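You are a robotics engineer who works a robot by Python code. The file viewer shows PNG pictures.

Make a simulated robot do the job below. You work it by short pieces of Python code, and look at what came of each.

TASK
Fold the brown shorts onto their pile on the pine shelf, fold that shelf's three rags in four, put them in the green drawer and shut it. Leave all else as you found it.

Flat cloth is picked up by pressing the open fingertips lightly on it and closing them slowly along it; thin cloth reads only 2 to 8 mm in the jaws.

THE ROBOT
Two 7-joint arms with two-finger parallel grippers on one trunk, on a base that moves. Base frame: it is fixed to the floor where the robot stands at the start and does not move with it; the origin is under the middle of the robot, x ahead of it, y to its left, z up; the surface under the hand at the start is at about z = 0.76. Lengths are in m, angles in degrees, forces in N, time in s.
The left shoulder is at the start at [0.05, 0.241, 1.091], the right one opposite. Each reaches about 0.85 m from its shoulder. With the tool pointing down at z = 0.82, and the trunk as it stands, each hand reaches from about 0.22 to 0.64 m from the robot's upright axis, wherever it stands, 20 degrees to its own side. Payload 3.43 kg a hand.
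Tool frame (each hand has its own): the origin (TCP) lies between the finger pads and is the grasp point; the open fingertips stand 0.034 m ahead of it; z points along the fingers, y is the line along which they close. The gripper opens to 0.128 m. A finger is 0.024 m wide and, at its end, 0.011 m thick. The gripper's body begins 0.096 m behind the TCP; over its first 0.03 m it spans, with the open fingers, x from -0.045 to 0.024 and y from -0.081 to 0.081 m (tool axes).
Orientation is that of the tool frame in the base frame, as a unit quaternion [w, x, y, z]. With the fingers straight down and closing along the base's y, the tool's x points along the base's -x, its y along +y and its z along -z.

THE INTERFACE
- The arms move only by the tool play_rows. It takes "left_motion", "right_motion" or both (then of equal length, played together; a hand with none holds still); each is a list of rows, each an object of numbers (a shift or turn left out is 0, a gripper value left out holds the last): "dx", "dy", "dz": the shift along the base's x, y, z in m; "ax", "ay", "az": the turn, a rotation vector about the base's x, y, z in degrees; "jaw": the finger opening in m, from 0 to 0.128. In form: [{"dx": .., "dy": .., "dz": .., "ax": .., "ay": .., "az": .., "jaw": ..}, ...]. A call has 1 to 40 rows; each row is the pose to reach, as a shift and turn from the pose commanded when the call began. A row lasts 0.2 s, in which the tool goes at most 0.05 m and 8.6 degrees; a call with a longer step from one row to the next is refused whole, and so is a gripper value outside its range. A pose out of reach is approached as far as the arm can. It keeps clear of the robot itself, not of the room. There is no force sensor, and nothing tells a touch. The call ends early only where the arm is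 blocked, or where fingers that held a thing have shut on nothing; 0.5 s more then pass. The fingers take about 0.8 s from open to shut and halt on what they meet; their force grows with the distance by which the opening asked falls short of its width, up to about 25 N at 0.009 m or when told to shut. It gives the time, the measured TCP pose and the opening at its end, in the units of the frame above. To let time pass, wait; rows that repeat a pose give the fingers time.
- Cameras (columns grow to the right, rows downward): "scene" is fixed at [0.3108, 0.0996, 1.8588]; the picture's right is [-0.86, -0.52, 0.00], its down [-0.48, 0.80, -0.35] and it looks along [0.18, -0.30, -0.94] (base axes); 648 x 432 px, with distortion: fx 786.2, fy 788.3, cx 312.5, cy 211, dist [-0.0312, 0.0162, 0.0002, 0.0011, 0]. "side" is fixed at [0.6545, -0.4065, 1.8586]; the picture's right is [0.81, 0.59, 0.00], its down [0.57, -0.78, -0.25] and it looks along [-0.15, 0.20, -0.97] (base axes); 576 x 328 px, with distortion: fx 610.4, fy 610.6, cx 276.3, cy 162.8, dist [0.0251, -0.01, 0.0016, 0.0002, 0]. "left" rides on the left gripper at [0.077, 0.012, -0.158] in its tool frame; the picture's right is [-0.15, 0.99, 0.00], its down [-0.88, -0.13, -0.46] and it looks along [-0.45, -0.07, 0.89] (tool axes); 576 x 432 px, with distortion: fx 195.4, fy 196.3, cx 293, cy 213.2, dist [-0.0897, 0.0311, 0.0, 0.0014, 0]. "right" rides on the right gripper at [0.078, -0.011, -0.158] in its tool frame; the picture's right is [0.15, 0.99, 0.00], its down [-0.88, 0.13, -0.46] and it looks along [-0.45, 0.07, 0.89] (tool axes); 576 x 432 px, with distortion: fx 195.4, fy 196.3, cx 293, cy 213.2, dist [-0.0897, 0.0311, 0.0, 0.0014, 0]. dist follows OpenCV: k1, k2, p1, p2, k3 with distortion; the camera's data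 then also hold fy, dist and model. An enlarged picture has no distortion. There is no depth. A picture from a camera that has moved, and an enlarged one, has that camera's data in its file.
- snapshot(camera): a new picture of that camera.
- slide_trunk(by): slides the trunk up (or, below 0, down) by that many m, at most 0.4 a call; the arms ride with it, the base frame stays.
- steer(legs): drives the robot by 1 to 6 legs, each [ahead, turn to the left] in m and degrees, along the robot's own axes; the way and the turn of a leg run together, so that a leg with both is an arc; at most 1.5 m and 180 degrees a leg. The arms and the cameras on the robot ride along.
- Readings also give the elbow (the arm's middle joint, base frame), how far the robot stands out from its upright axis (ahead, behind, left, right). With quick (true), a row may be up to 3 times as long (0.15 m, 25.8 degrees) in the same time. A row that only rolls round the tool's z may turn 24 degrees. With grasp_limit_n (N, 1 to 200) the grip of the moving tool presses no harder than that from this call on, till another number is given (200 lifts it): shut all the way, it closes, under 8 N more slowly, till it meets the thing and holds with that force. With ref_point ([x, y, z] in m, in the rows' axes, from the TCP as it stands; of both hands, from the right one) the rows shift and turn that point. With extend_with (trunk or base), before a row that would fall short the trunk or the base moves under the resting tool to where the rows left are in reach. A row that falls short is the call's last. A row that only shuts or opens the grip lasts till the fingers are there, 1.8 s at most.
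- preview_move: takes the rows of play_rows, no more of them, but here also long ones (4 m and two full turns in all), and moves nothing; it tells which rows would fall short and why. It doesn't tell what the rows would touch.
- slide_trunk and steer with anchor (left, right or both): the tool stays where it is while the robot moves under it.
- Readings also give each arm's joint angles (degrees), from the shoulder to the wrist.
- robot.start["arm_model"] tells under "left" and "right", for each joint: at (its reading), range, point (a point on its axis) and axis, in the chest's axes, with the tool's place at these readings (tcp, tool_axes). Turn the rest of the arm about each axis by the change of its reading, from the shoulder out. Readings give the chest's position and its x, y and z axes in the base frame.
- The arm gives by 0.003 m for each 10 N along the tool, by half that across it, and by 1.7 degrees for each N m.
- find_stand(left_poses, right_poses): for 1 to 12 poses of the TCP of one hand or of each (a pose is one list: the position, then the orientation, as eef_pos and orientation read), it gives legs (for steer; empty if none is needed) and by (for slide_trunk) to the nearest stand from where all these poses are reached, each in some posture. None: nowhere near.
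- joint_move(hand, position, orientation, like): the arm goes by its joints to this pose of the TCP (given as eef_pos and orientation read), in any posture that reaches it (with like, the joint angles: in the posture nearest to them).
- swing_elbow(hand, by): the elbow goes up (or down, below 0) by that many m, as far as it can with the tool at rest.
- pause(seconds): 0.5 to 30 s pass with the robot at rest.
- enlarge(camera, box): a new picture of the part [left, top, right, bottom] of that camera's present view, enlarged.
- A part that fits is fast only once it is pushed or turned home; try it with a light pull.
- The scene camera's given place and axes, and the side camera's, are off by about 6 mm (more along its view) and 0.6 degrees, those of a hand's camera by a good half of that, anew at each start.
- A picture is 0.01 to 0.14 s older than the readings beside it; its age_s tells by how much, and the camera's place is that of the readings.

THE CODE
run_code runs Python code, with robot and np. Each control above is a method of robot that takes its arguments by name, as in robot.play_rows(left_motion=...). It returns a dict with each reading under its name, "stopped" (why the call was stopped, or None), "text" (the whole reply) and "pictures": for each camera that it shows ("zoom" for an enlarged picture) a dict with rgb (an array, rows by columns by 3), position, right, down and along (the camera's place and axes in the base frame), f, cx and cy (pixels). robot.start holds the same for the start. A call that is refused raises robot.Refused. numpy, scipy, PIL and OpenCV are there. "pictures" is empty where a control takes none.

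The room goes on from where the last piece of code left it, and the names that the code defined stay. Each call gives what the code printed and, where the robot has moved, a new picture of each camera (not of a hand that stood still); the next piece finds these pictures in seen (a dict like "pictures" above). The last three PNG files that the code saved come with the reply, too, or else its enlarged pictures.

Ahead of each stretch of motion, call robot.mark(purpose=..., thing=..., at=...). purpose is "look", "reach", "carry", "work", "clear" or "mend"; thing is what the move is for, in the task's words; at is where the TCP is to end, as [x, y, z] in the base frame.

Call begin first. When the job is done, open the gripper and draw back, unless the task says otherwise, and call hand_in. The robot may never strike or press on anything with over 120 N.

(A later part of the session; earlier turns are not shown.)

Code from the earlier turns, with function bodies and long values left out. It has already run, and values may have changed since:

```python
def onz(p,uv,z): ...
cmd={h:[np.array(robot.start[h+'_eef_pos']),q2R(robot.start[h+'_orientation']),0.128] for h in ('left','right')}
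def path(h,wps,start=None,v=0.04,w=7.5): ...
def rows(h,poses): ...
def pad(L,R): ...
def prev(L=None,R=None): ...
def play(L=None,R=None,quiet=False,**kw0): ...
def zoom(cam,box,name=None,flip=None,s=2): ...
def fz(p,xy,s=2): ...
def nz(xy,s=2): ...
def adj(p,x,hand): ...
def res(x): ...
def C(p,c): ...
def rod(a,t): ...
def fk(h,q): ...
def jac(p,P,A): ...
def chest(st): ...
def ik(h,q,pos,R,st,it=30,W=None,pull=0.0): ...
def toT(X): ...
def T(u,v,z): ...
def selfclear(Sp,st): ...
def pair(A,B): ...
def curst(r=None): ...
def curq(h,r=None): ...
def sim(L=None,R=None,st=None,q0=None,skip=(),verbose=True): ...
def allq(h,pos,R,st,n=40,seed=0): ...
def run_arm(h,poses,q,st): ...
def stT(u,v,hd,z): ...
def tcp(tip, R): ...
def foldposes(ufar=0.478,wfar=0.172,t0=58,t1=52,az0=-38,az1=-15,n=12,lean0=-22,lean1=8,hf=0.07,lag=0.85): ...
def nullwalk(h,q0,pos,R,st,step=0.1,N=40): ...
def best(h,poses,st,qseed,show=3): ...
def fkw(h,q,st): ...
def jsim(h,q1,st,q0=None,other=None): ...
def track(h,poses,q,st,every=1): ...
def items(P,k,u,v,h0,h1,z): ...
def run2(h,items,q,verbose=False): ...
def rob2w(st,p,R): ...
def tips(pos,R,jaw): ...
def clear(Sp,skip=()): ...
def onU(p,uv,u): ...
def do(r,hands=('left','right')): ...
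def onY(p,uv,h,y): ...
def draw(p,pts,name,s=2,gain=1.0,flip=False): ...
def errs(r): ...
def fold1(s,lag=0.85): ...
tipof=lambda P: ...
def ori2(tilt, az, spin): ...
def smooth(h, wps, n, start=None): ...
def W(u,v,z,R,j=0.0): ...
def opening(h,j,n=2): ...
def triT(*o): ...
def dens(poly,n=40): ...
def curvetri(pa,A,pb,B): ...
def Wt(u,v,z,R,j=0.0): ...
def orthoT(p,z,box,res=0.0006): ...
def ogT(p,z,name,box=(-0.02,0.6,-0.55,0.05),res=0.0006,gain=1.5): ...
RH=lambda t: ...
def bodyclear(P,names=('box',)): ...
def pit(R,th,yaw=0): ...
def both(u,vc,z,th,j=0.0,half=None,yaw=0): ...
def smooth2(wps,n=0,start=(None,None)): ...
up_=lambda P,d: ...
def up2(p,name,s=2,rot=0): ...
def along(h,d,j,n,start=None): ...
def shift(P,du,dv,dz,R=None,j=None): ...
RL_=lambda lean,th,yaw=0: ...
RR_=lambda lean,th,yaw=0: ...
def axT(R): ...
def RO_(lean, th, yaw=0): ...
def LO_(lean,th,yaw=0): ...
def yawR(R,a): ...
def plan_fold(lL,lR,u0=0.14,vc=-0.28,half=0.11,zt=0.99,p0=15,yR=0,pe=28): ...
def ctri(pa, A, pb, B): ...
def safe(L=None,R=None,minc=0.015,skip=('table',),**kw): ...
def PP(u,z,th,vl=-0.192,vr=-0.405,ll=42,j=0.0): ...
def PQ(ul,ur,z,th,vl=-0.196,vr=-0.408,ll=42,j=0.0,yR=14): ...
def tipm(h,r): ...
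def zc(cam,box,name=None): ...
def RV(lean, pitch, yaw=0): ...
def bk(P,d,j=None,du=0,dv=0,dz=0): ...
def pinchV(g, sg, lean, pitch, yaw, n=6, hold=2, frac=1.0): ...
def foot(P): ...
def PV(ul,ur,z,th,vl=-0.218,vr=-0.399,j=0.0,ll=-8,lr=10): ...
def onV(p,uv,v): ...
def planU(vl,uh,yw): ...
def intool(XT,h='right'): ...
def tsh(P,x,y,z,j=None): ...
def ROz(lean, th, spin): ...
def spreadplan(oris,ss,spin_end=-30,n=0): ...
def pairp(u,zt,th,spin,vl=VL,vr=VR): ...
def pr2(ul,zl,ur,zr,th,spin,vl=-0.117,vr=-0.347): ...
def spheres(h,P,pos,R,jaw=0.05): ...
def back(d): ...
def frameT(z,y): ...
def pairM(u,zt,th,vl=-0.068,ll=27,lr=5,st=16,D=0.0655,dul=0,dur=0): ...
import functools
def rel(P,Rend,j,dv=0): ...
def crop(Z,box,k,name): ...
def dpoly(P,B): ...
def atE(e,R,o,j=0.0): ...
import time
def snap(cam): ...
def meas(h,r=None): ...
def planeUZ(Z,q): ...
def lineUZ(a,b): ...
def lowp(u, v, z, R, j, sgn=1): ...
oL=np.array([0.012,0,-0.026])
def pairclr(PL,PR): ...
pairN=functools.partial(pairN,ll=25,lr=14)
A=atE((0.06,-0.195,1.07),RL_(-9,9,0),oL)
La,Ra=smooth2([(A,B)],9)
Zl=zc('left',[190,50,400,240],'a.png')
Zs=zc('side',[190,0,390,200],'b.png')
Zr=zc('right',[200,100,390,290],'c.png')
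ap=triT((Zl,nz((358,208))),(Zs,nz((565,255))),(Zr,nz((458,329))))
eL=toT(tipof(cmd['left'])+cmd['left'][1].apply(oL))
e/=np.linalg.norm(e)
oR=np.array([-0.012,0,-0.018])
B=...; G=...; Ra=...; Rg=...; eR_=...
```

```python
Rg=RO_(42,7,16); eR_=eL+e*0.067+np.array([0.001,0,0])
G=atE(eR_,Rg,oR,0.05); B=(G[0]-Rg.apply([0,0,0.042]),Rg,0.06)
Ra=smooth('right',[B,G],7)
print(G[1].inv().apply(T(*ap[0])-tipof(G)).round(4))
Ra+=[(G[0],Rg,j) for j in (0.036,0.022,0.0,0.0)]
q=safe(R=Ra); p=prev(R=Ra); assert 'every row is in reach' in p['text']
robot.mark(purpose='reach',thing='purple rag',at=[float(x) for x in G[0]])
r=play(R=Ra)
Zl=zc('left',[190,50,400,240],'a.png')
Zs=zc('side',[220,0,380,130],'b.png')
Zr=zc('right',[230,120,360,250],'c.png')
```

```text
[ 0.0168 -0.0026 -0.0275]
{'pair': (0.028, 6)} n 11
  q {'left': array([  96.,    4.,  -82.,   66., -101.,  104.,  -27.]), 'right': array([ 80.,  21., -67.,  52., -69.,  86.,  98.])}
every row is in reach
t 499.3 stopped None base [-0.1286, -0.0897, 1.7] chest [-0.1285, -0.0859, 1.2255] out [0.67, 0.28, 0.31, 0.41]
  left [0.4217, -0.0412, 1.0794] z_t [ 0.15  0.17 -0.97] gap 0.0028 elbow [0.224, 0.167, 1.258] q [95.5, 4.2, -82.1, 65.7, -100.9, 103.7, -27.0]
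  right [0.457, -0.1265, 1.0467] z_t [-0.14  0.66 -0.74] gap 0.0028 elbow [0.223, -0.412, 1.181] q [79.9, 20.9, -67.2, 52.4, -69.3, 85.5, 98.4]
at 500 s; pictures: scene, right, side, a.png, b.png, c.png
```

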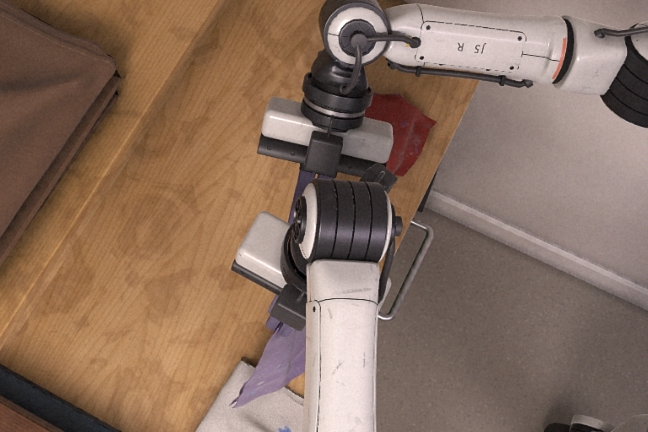

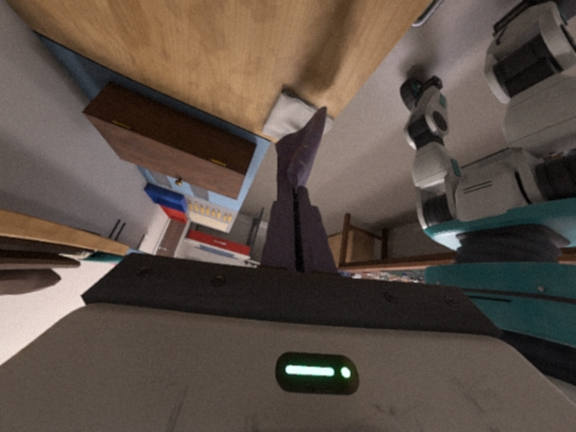

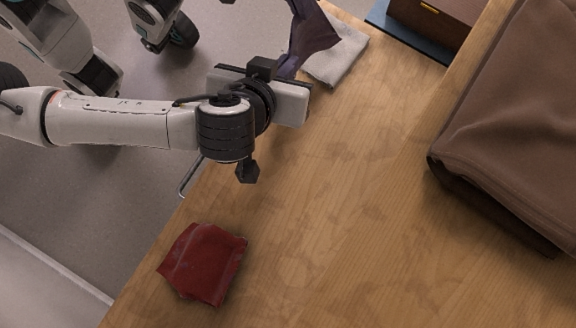

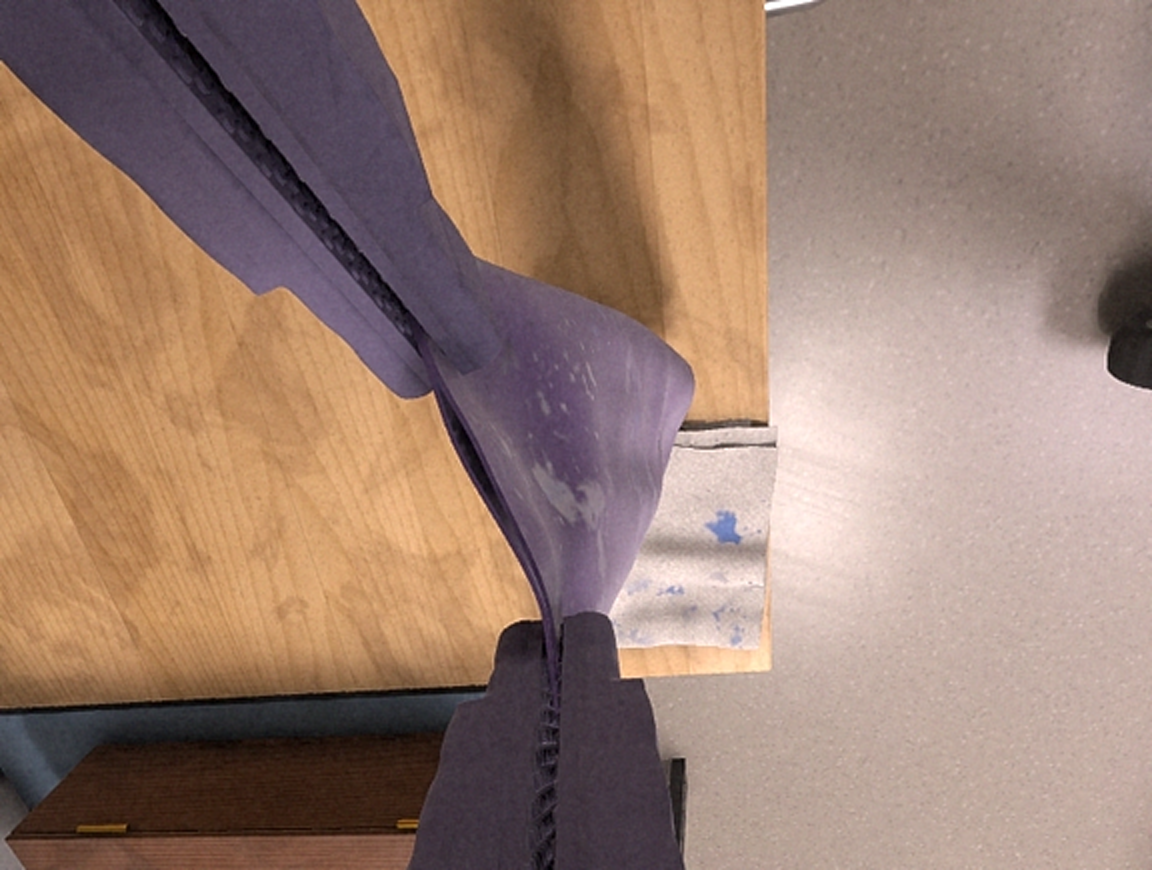

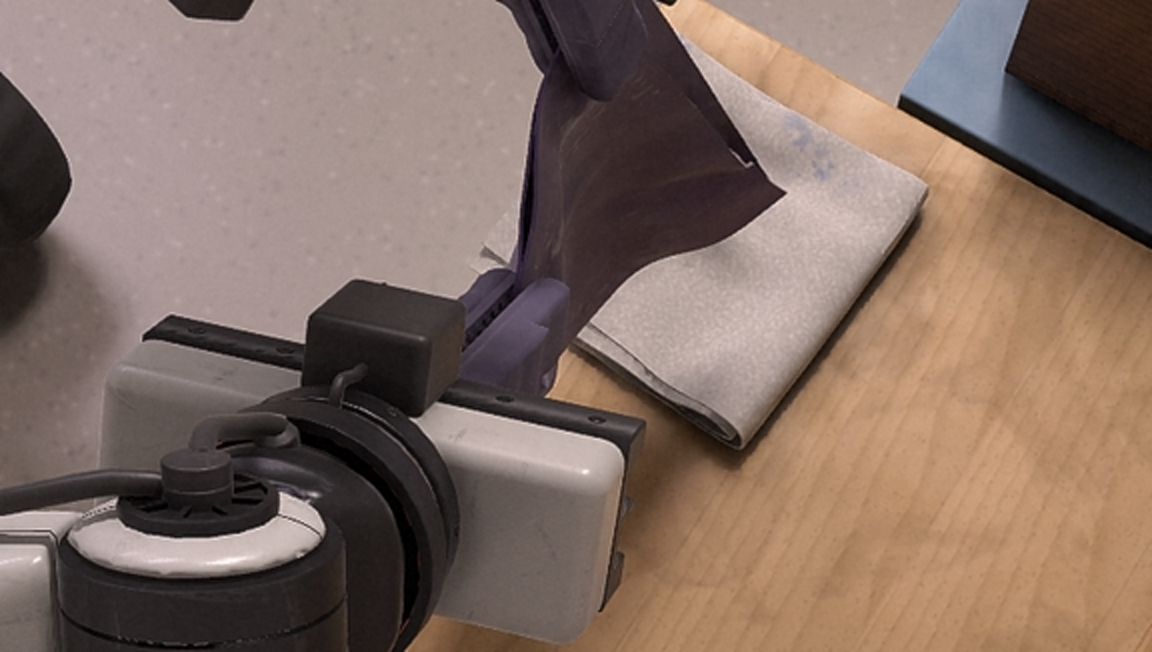

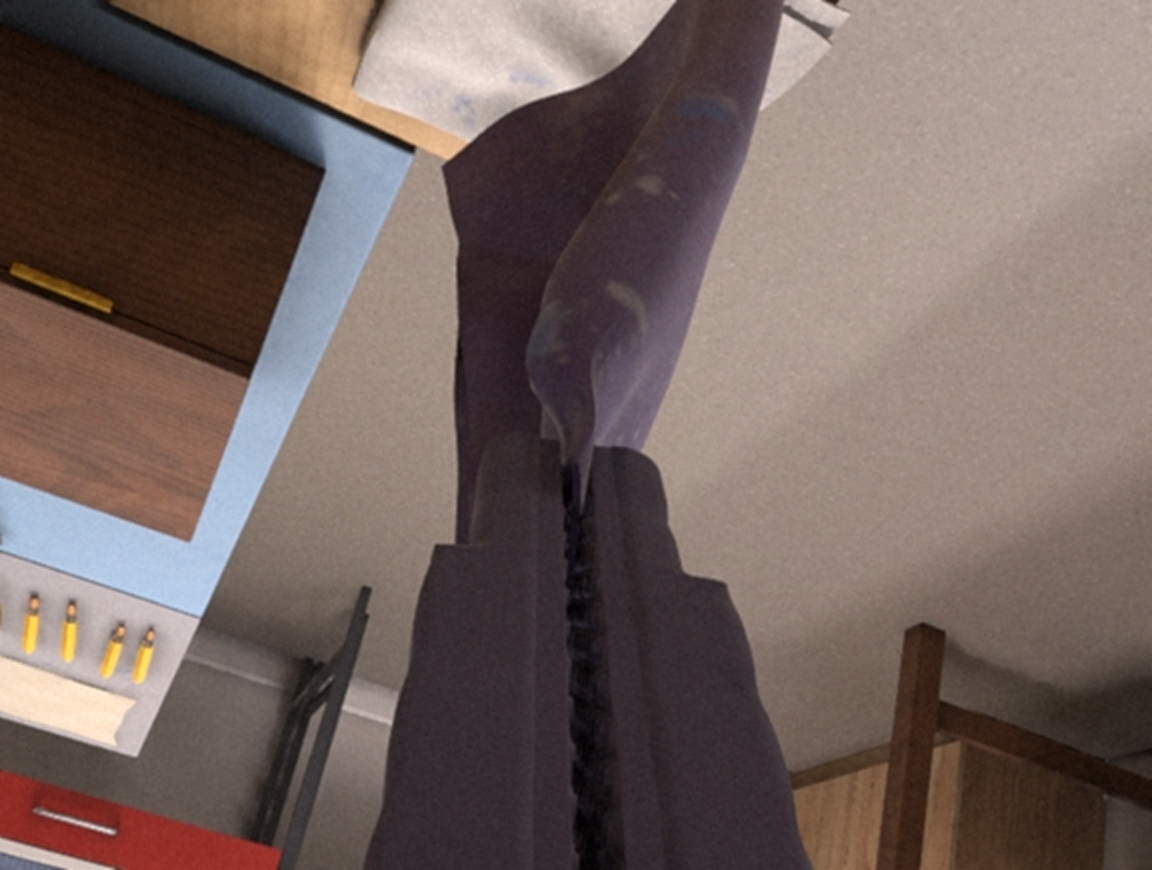

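```python
pairN=functools.partial(pairN,ll=14,lr=21,vl=-0.201,D=0.067,st=6)
print(pairclr(*pairN(0.0,1.04,10)))
wp=[pairN(0.02,1.06,9,ll=6,lr=29,dur=0.008,dzr=-0.009,D=0.0655),pairN(-0.04,1.035,9)]
L1,R1=smooth2(wp,9)
for a,b in zip(L1,R1): print(round(np.linalg.norm(tipof(a)+a[1].apply(oL)-tipof(b)-b[1].apply(oR)),4),end=' ')
q=safe(L=L1,R=R1,minc=0.012); p=prev(L=L1,R=R1); assert 'every row is in reach' in p['text']
robot.mark(purpose='work',thing='purple rag',at=[float(x) for x in R1[-1][0]])
r=play(L=L1,R=R1); time.sleep(2.5)
Zl=zc('left',[190,50,400,240],'a.png')
Zs=zc('side',[170,0,330,130],'b.png')
Zr=zc('right',[230,110,370,240],'c.png')
```

```text
(0.017, array([ 108.,   38., -106.,  103.,  -78.,   58.,  148.]), 0.109)
0.0674 0.0675 0.0675 0.0674 0.0673 0.0675 0.0674 0.067 0.067 {'pair': (0.017, 7)} n 9
  q {'left': array([ 82.,  25., -73., 103., -97.,  90., -12.]), 'right': array([ 85.,  42., -77., 112., -92.,  76., 155.])}
every row is in reach
t 502.7 stopped None base [-0.1285, -0.0897, 1.7] chest [-0.1281, -0.0861, 1.2255] out [0.51, 0.28, 0.42, 0.5]
  left [0.324, -0.0522, 1.0394] z_t [ 0.12 -0.23 -0.97] gap 0.0028 elbow [0.199, 0.278, 1.193] q [82.4, 25.1, -73.3, 102.7, -97.0, 89.7, -11.9]
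  right [0.3297, -0.15, 1.0452] z_t [ 0.16  0.37 -0.91] gap 0.0028 elbow [0.177, -0.511, 1.206] q [84.3, 41.6, -76.5, 111.8, -92.4, 76.7, 154.7]
at 506 s; pictures: scene, right, left, side, a.png, b.png, c.png
```

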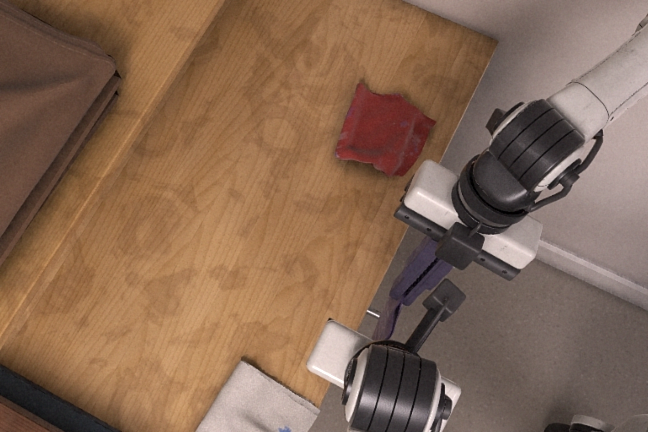

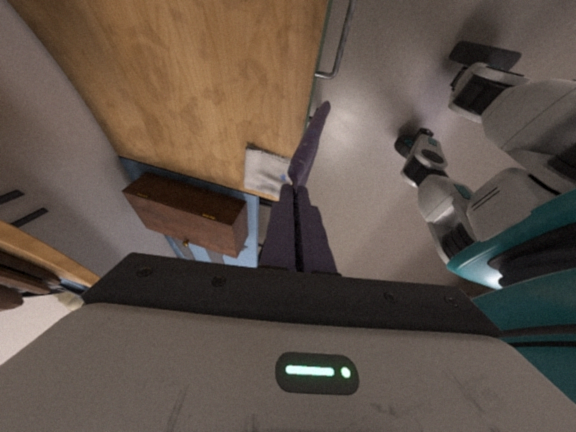

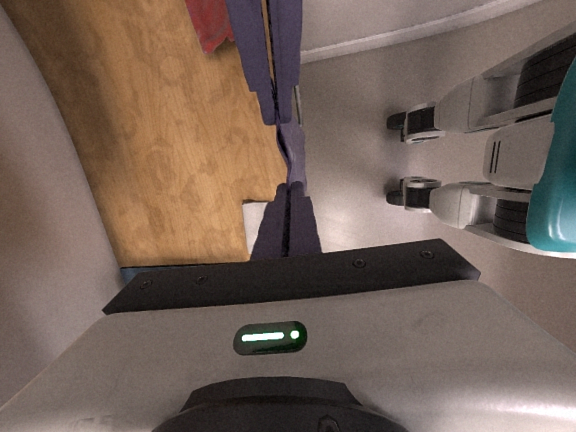

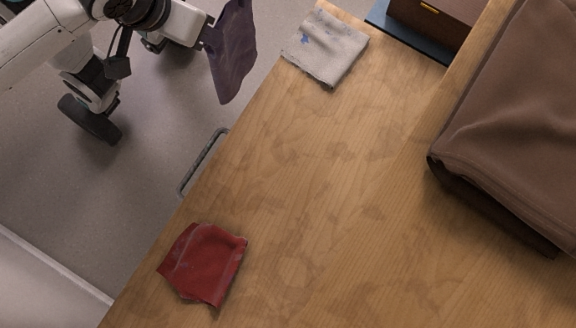

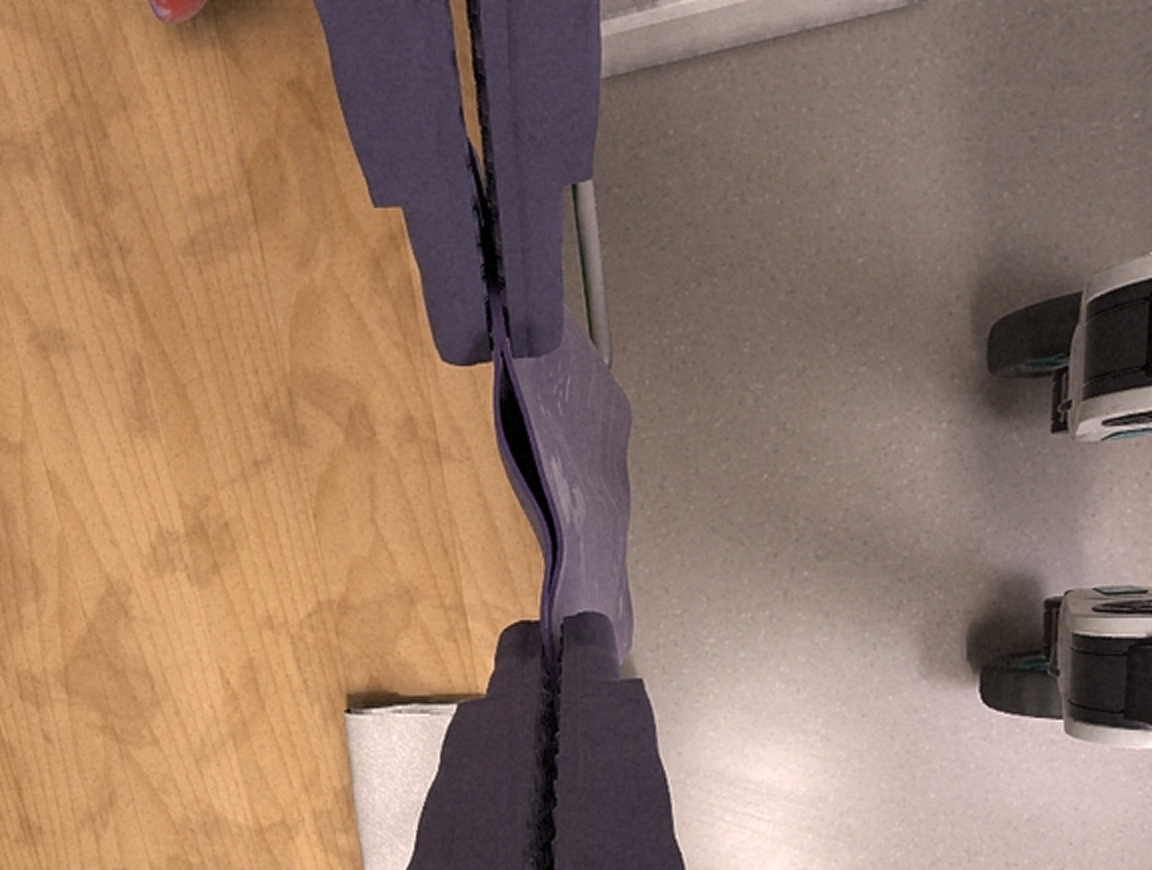

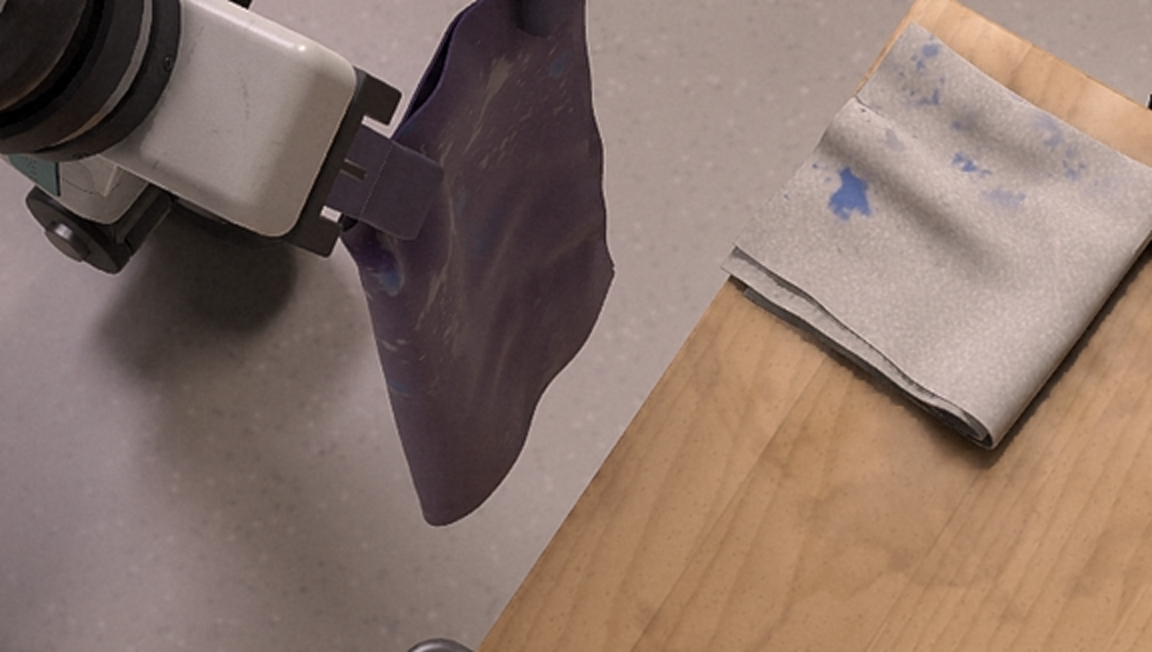

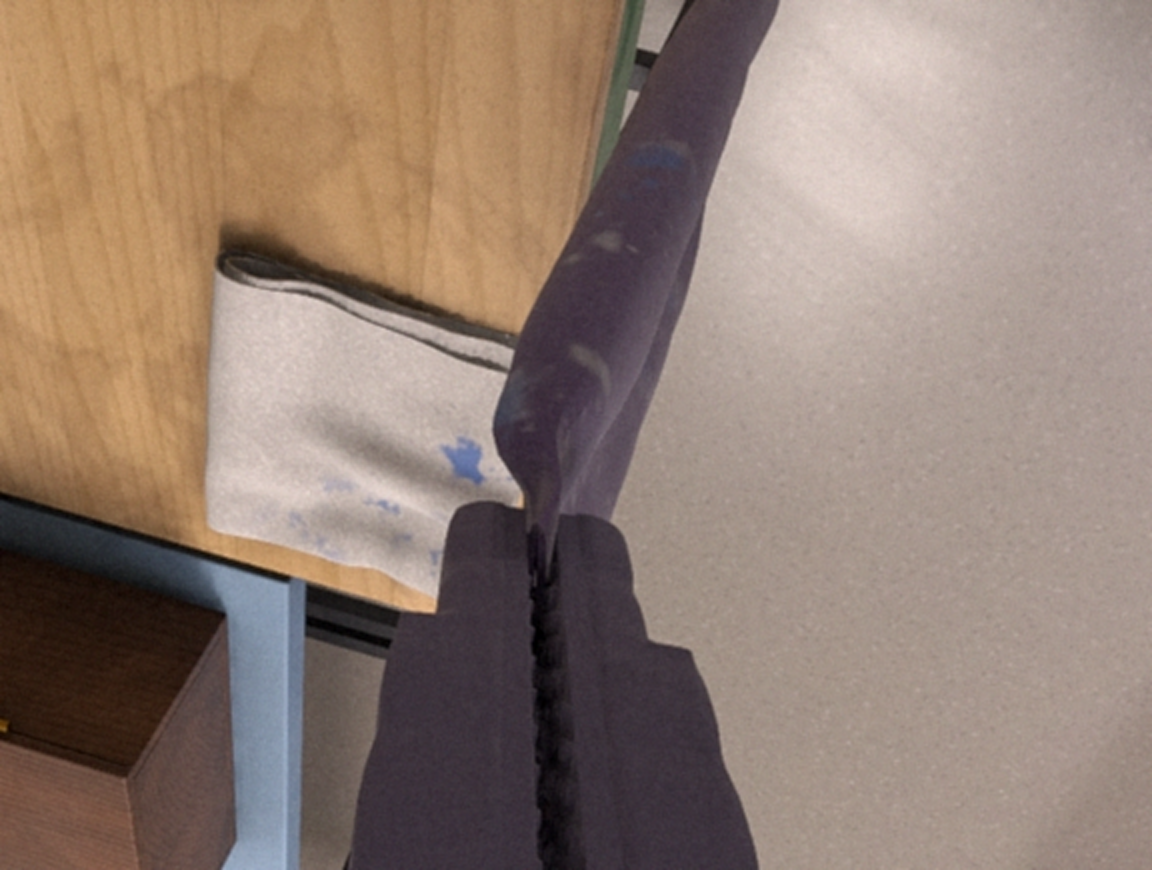

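```python
for q_ in ((612,270),(435,525)): print(toT(onz(Zs,nz(q_),0.785)).round(4))
wp=[pairN(-0.035,0.985,9),pairN(-0.005,0.973,9.5),pairN(0.04,0.966,11),pairN(0.095,0.943,13),pairN(0.133,0.905,15),pairN(0.158,0.865,17)]
L2,R2=smooth2(wp,19)
q2=safe(L=L2,R=R2,minc=0.012)
wp=[pairN(0.10,0.872,21),pairN(0.05,0.855,25),pairN(0.01,0.82,29),pairN(-0.012,0.799,31)]
L3,R3=smooth2(wp,12,start=(L2[-1],R2[-1]))
sim(L=L3,R=R3,q0=q2); p=prev(L=L2+L3,R=R2+R3)
```

```text
[-0.0332 -0.1762  0.785 ]
[-0.0338 -0.2976  0.785 ]
{'pair': (0.017, 0)} n 19
  q {'left': array([  72.,    6.,  -79.,   45., -107.,   64.,  -51.]), 'right': array([ 71.,  19., -81.,  57., -99.,  54., 118.])}
{'l.white': (0.023, 11), 'r.lim': (6.776, 11), 'pair': (0.017, 0)} n 12
  q {'left': array([  58.,   26.,  -93.,  100., -150.,   62.,   -3.]), 'right': array([  52.,   41.,  -89.,  107., -154.,   45.,  165.])}
every row is in reach
at 506 s; pictures: scene, side
```

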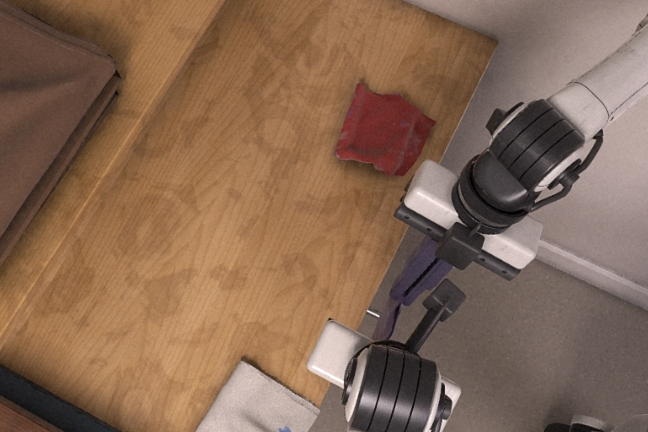

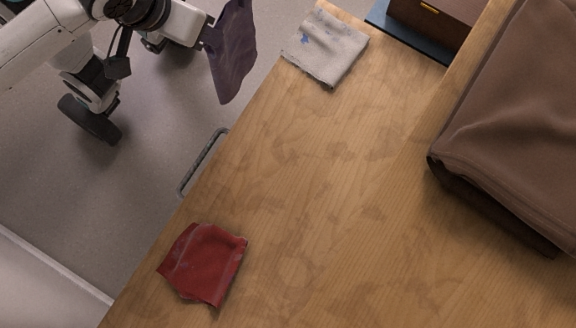

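```python
robot.mark(purpose='work',thing='purple rag',at=[float(x) for x in R2[-1][0]])
r=play(L=L2,R=R2)
Zl=zc('left',[260,20,480,240],'a.png')
Zs=zc('side',[200,30,340,170],'b.png')
Zc=zc('scene',[270,270,410,420],'c.png')
```

```text
t 509.8 stopped None base [-0.1286, -0.0897, 1.7] chest [-0.1286, -0.086, 1.2278] out [0.69, 0.28, 0.32, 0.39]
  left [0.5206, -0.0375, 0.869] z_t [ 0.25 -0.23 -0.94] gap 0.0028 elbow [0.211, 0.176, 1.135] q [71.8, 5.9, -79.5, 44.2, -106.5, 63.2, -51.8]
  right [0.5251, -0.1347, 0.875] z_t [ 0.29  0.38 -0.88] gap 0.0028 elbow [0.214, -0.395, 1.129] q [70.2, 17.9, -80.2, 55.5, -99.1, 54.8, 117.3]
at 510 s; pictures: scene, right, left, side, a.png, b.png, c.png
```

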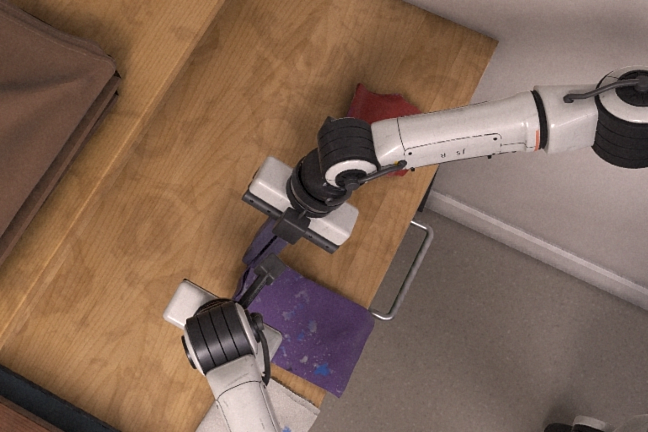

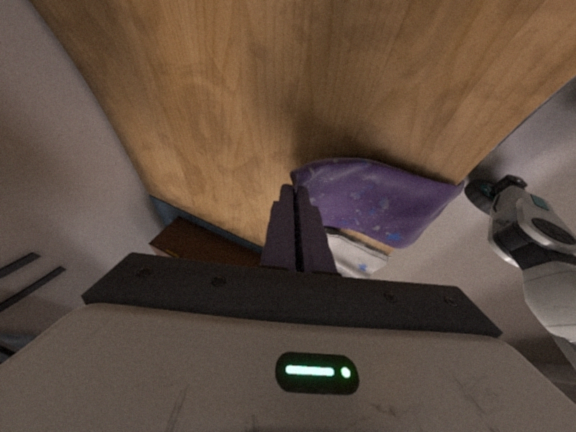

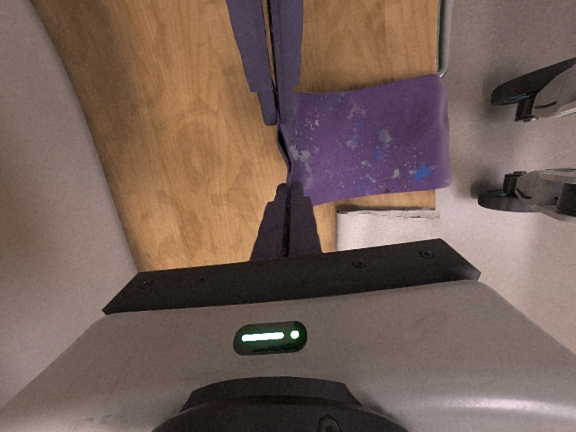

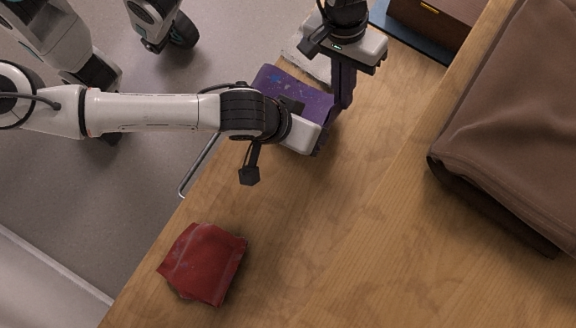

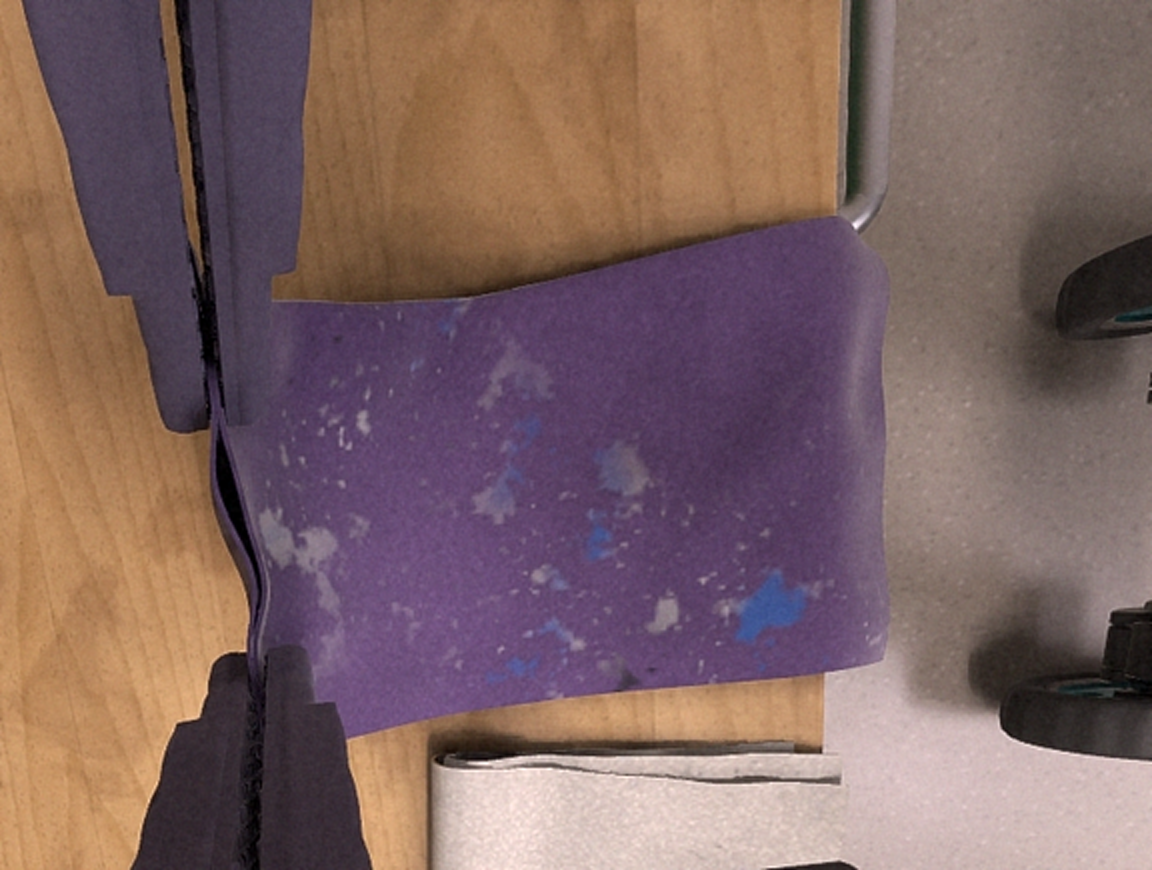

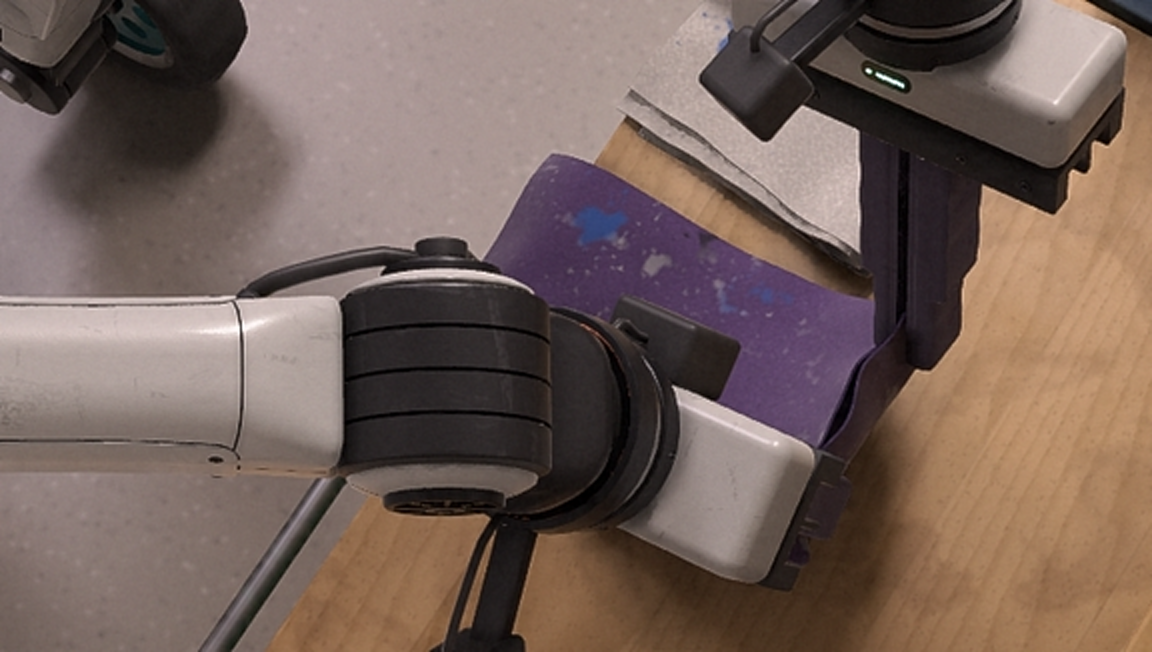

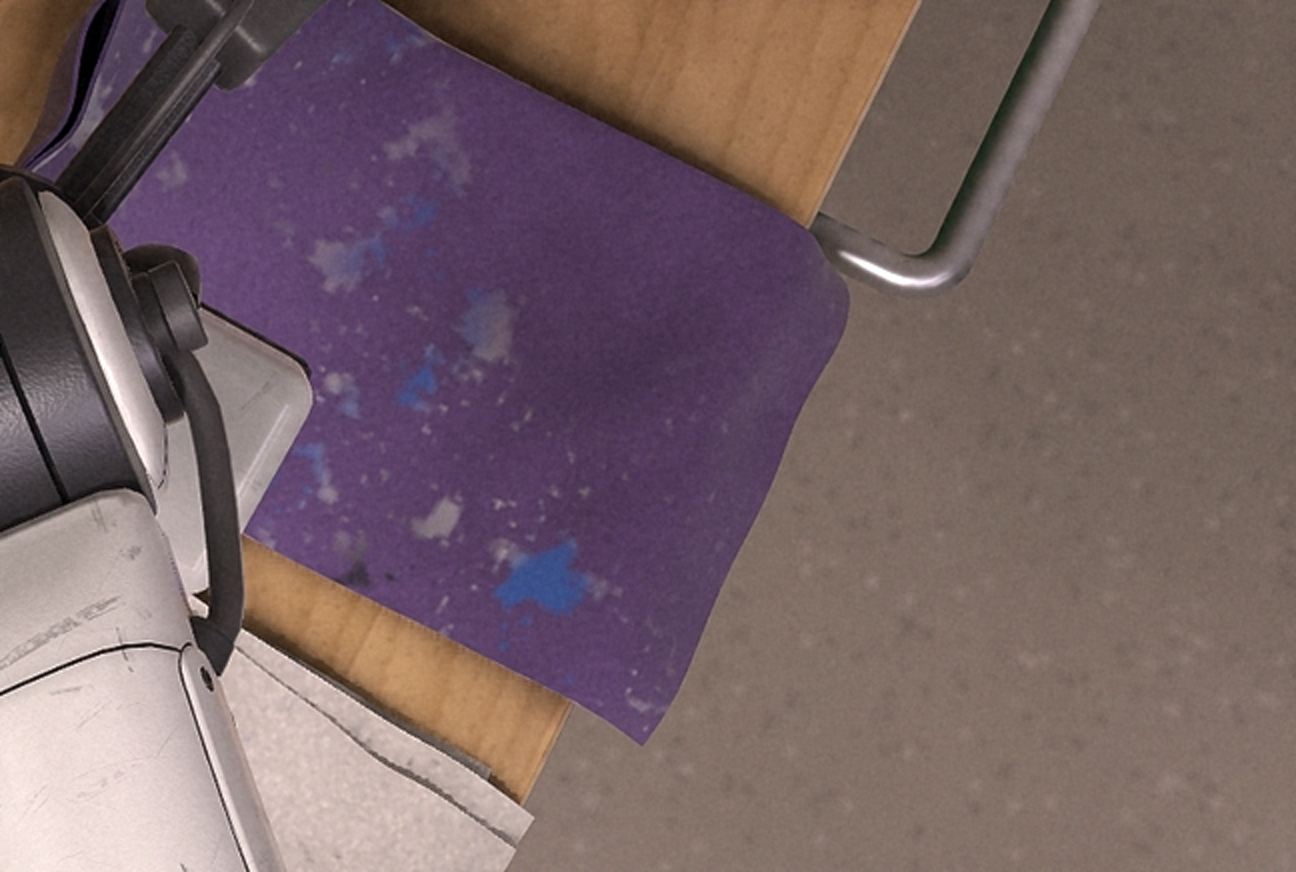

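```python
print('open',triT((Zc,nz((642,744))),(Zl,nz((884,660)))),triT((Zc,nz((642,744))),(Zs,nz((552,154)))))
print('mid',triT((Zc,nz((790,445))),(Zl,nz((882,395)))))
print('fold',triT((Zc,nz((850,300))),(Zl,nz((888,272)))))
for q_ in ((825,672),(550,697),(830,216),(490,296)): print(toT(onz(Zl,nz(q_),0.763)).round(4))
```

```text
open (array([-0.0181, -0.1748,  0.7508]), array([0.0018, 0.0018])) (array([-0.0178, -0.1732,  0.7545]), array([0.0008, 0.0008]))
mid (array([-0.0181, -0.2567,  0.743 ]), array([0.0022, 0.0022]))
fold (array([-0.0158, -0.2918,  0.7503]), array([0., 0.]))
[ 0.0018 -0.1762  0.763 ]
[ 0.0849 -0.1762  0.763 ]
[ 0.0039 -0.3064  0.763 ]
[ 0.0962 -0.3078  0.763 ]
at 510 s; pictures: none, as the robot has not moved
```

```python
wp=[pairN(0.1645,0.863,17.5,dur=0.002)]
La,Ra=smooth2(wp,2)
wp=[pairN(0.125,0.862,20),pairN(0.07,0.854,24,dur=-0.001,dzr=-0.001),pairN(0.028,0.828,28,dur=-0.003,dzr=-0.003),pairN(-0.001,0.804,31,vl=-0.2015,dur=-0.005,dzr=-0.005,D=0.0668)]
L3,R3=smooth2(wp,13,start=(La[-1],Ra[-1]))
L3=La+L3; R3=Ra+R3
print(toT(tipof(L3[-1])),toT(tipof(R3[-1])))
q3=safe(L=L3,R=R3,minc=0.012); p=prev(L=L3,R=R3); assert 'every row is in reach' in p['text']
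robot.mark(purpose='work',thing='purple rag',at=[float(x) for x in R3[-1][0]])
r=play(L=L3,R=R3)
Zl=zc('left',[200,70,390,240],'a.png')
Zs=zc('side',[220,30,360,170],'b.png')
Zr=zc('right',[210,110,380,250],'c.png')
```

```text
[ 0.0122 -0.1961  0.7792] [ 0.0058 -0.2731  0.7815]
{'l.white': (0.024, 14), 'r.lim': (8.675, 14), 'pair': (0.017, 2)} n 15
  q {'left': array([  59.,   25.,  -93.,   98., -148.,   62.,   -5.]), 'right': array([  51.,   41.,  -87.,  105., -153.,   45.,  163.])}
every row is in reach
t 513.6 stopped None base [-0.1286, -0.0897, 1.7] chest [-0.1284, -0.0858, 1.2264] out [0.52, 0.28, 0.41, 0.49]
  left [0.3604, -0.0498, 0.8085] z_t [ 0.47 -0.21 -0.86] gap 0.0028 elbow [0.157, 0.279, 1.075] q [58.4, 25.6, -92.1, 98.9, -148.3, 61.8, -4.6]
  right [0.36, -0.1474, 0.8082] z_t [ 0.49  0.4  -0.78] gap 0.0028 elbow [0.109, -0.504, 1.048] q [43.7, 39.6, -77.6, 105.0, -151.4, 47.9, 155.5]
at 514 s; pictures: scene, right, left, side, a.png, b.png, c.png
```

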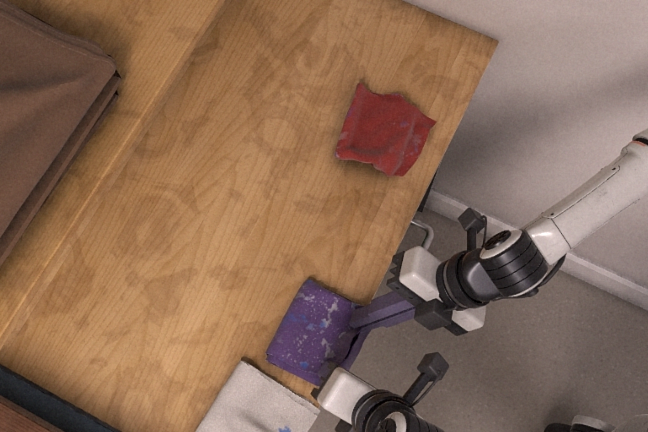

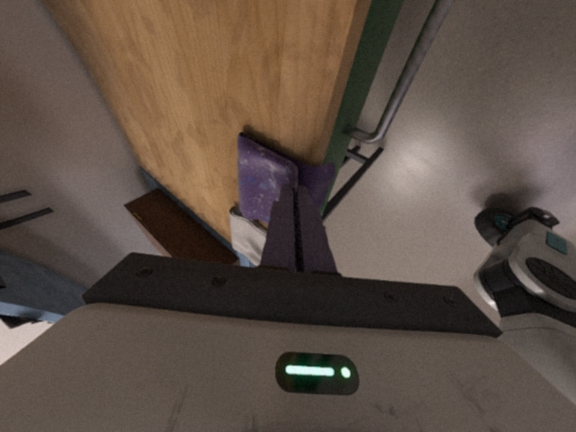

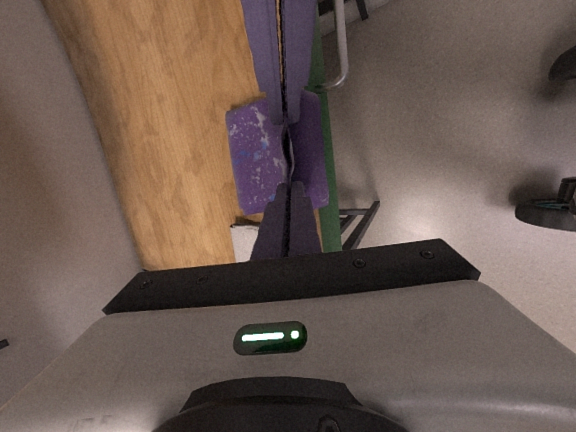

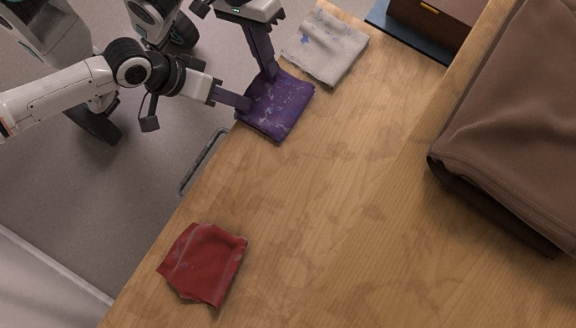

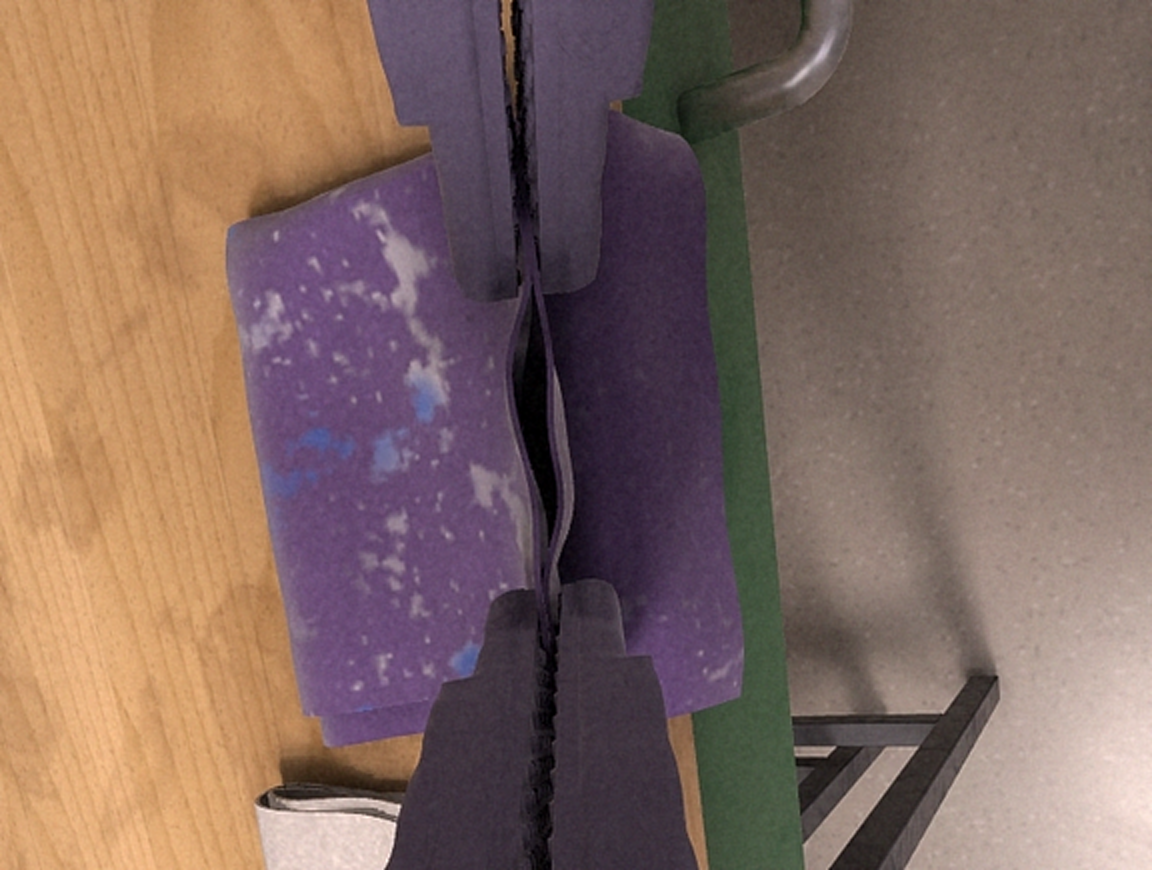

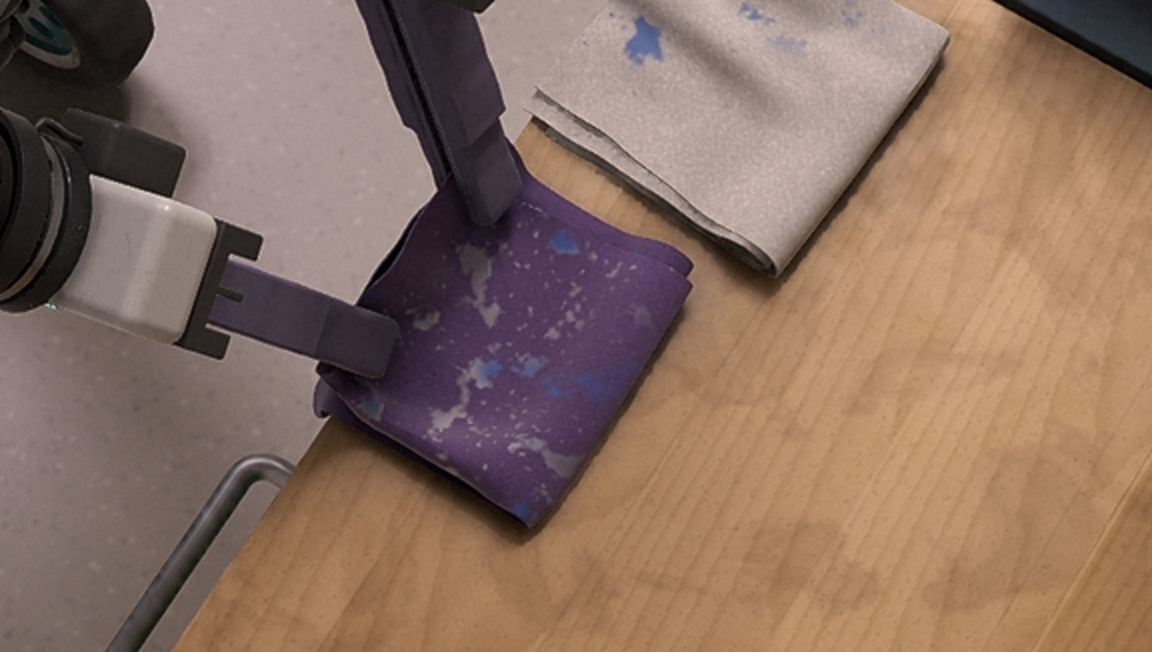

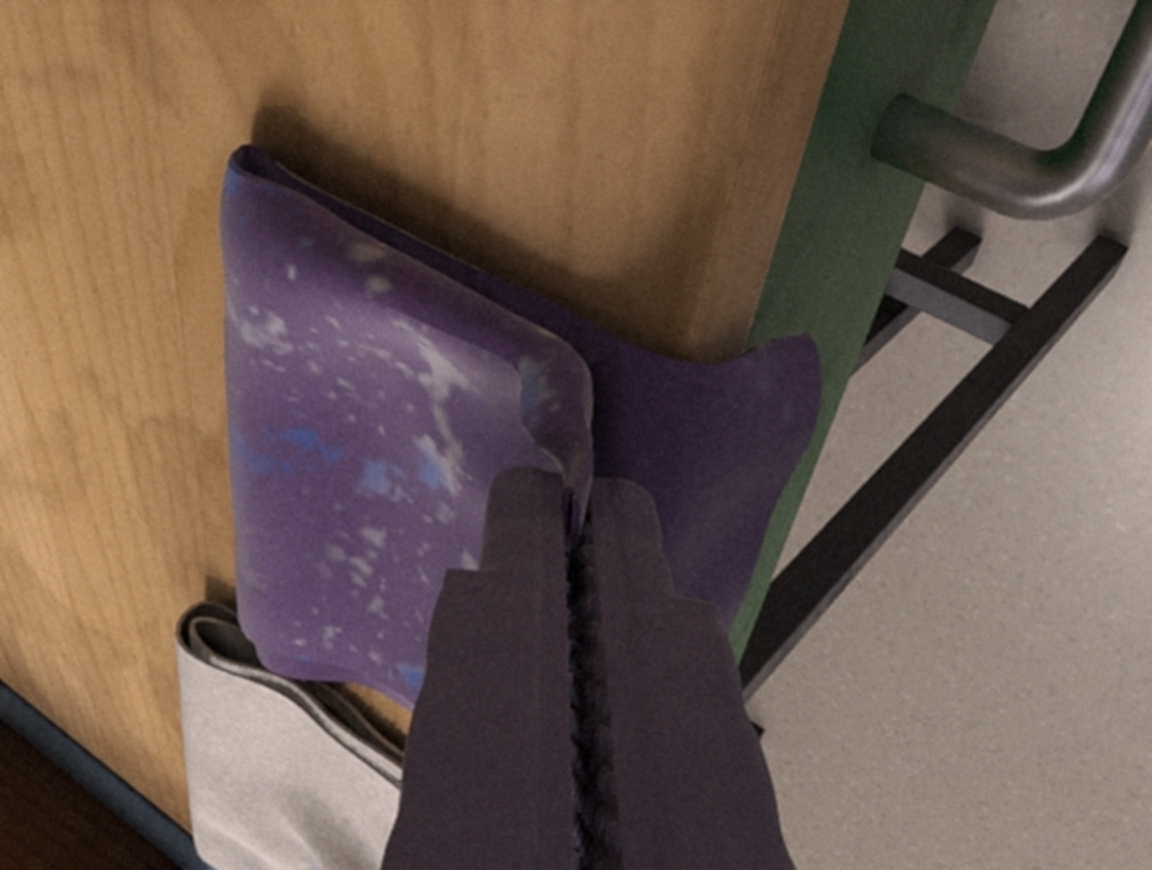

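```python
print('spine R',triT((Zl,nz((229,232))),(Zs,nz((530,524))),(Zr,nz((232,170)))))
print('spine L',triT((Zl,nz((304,714))),(Zs,nz((691,285)))),triT((Zl,nz((327,746))),(Zs,nz((692,266)))))
print('bottom R',triT((Zl,nz((690,145))),(Zr,nz((812,338)))))
for z in (0.76,0.755,0.75): print('bottom L',toT(onz(Zl,nz((741,695)),z)).round(4),'mid',toT(onz(Zl,nz((722,430)),z)).round(4))
Zc=zc('scene',[250,260,390,400],'c.png')
```

```text
spine R (array([ 0.0947, -0.3017,  0.7733]), array([0.002 , 0.0024, 0.0013]))
spine L (array([ 0.0982, -0.182 ,  0.7786]), array([0.0012, 0.0012])) (array([ 0.094 , -0.1731,  0.7764]), array([0.0005, 0.0005]))
bottom R (array([-0.0101, -0.3012,  0.7341]), array([0.0005, 0.0005]))
bottom L [-0.0197 -0.181   0.76  ] mid [-0.0213 -0.2379  0.76  ]
bottom L [-0.0178 -0.1799  0.755 ] mid [-0.0195 -0.2382  0.755 ]
bottom L [-0.0158 -0.1788  0.75  ] mid [-0.0176 -0.2386  0.75  ]
at 514 s; pictures: c.png
```

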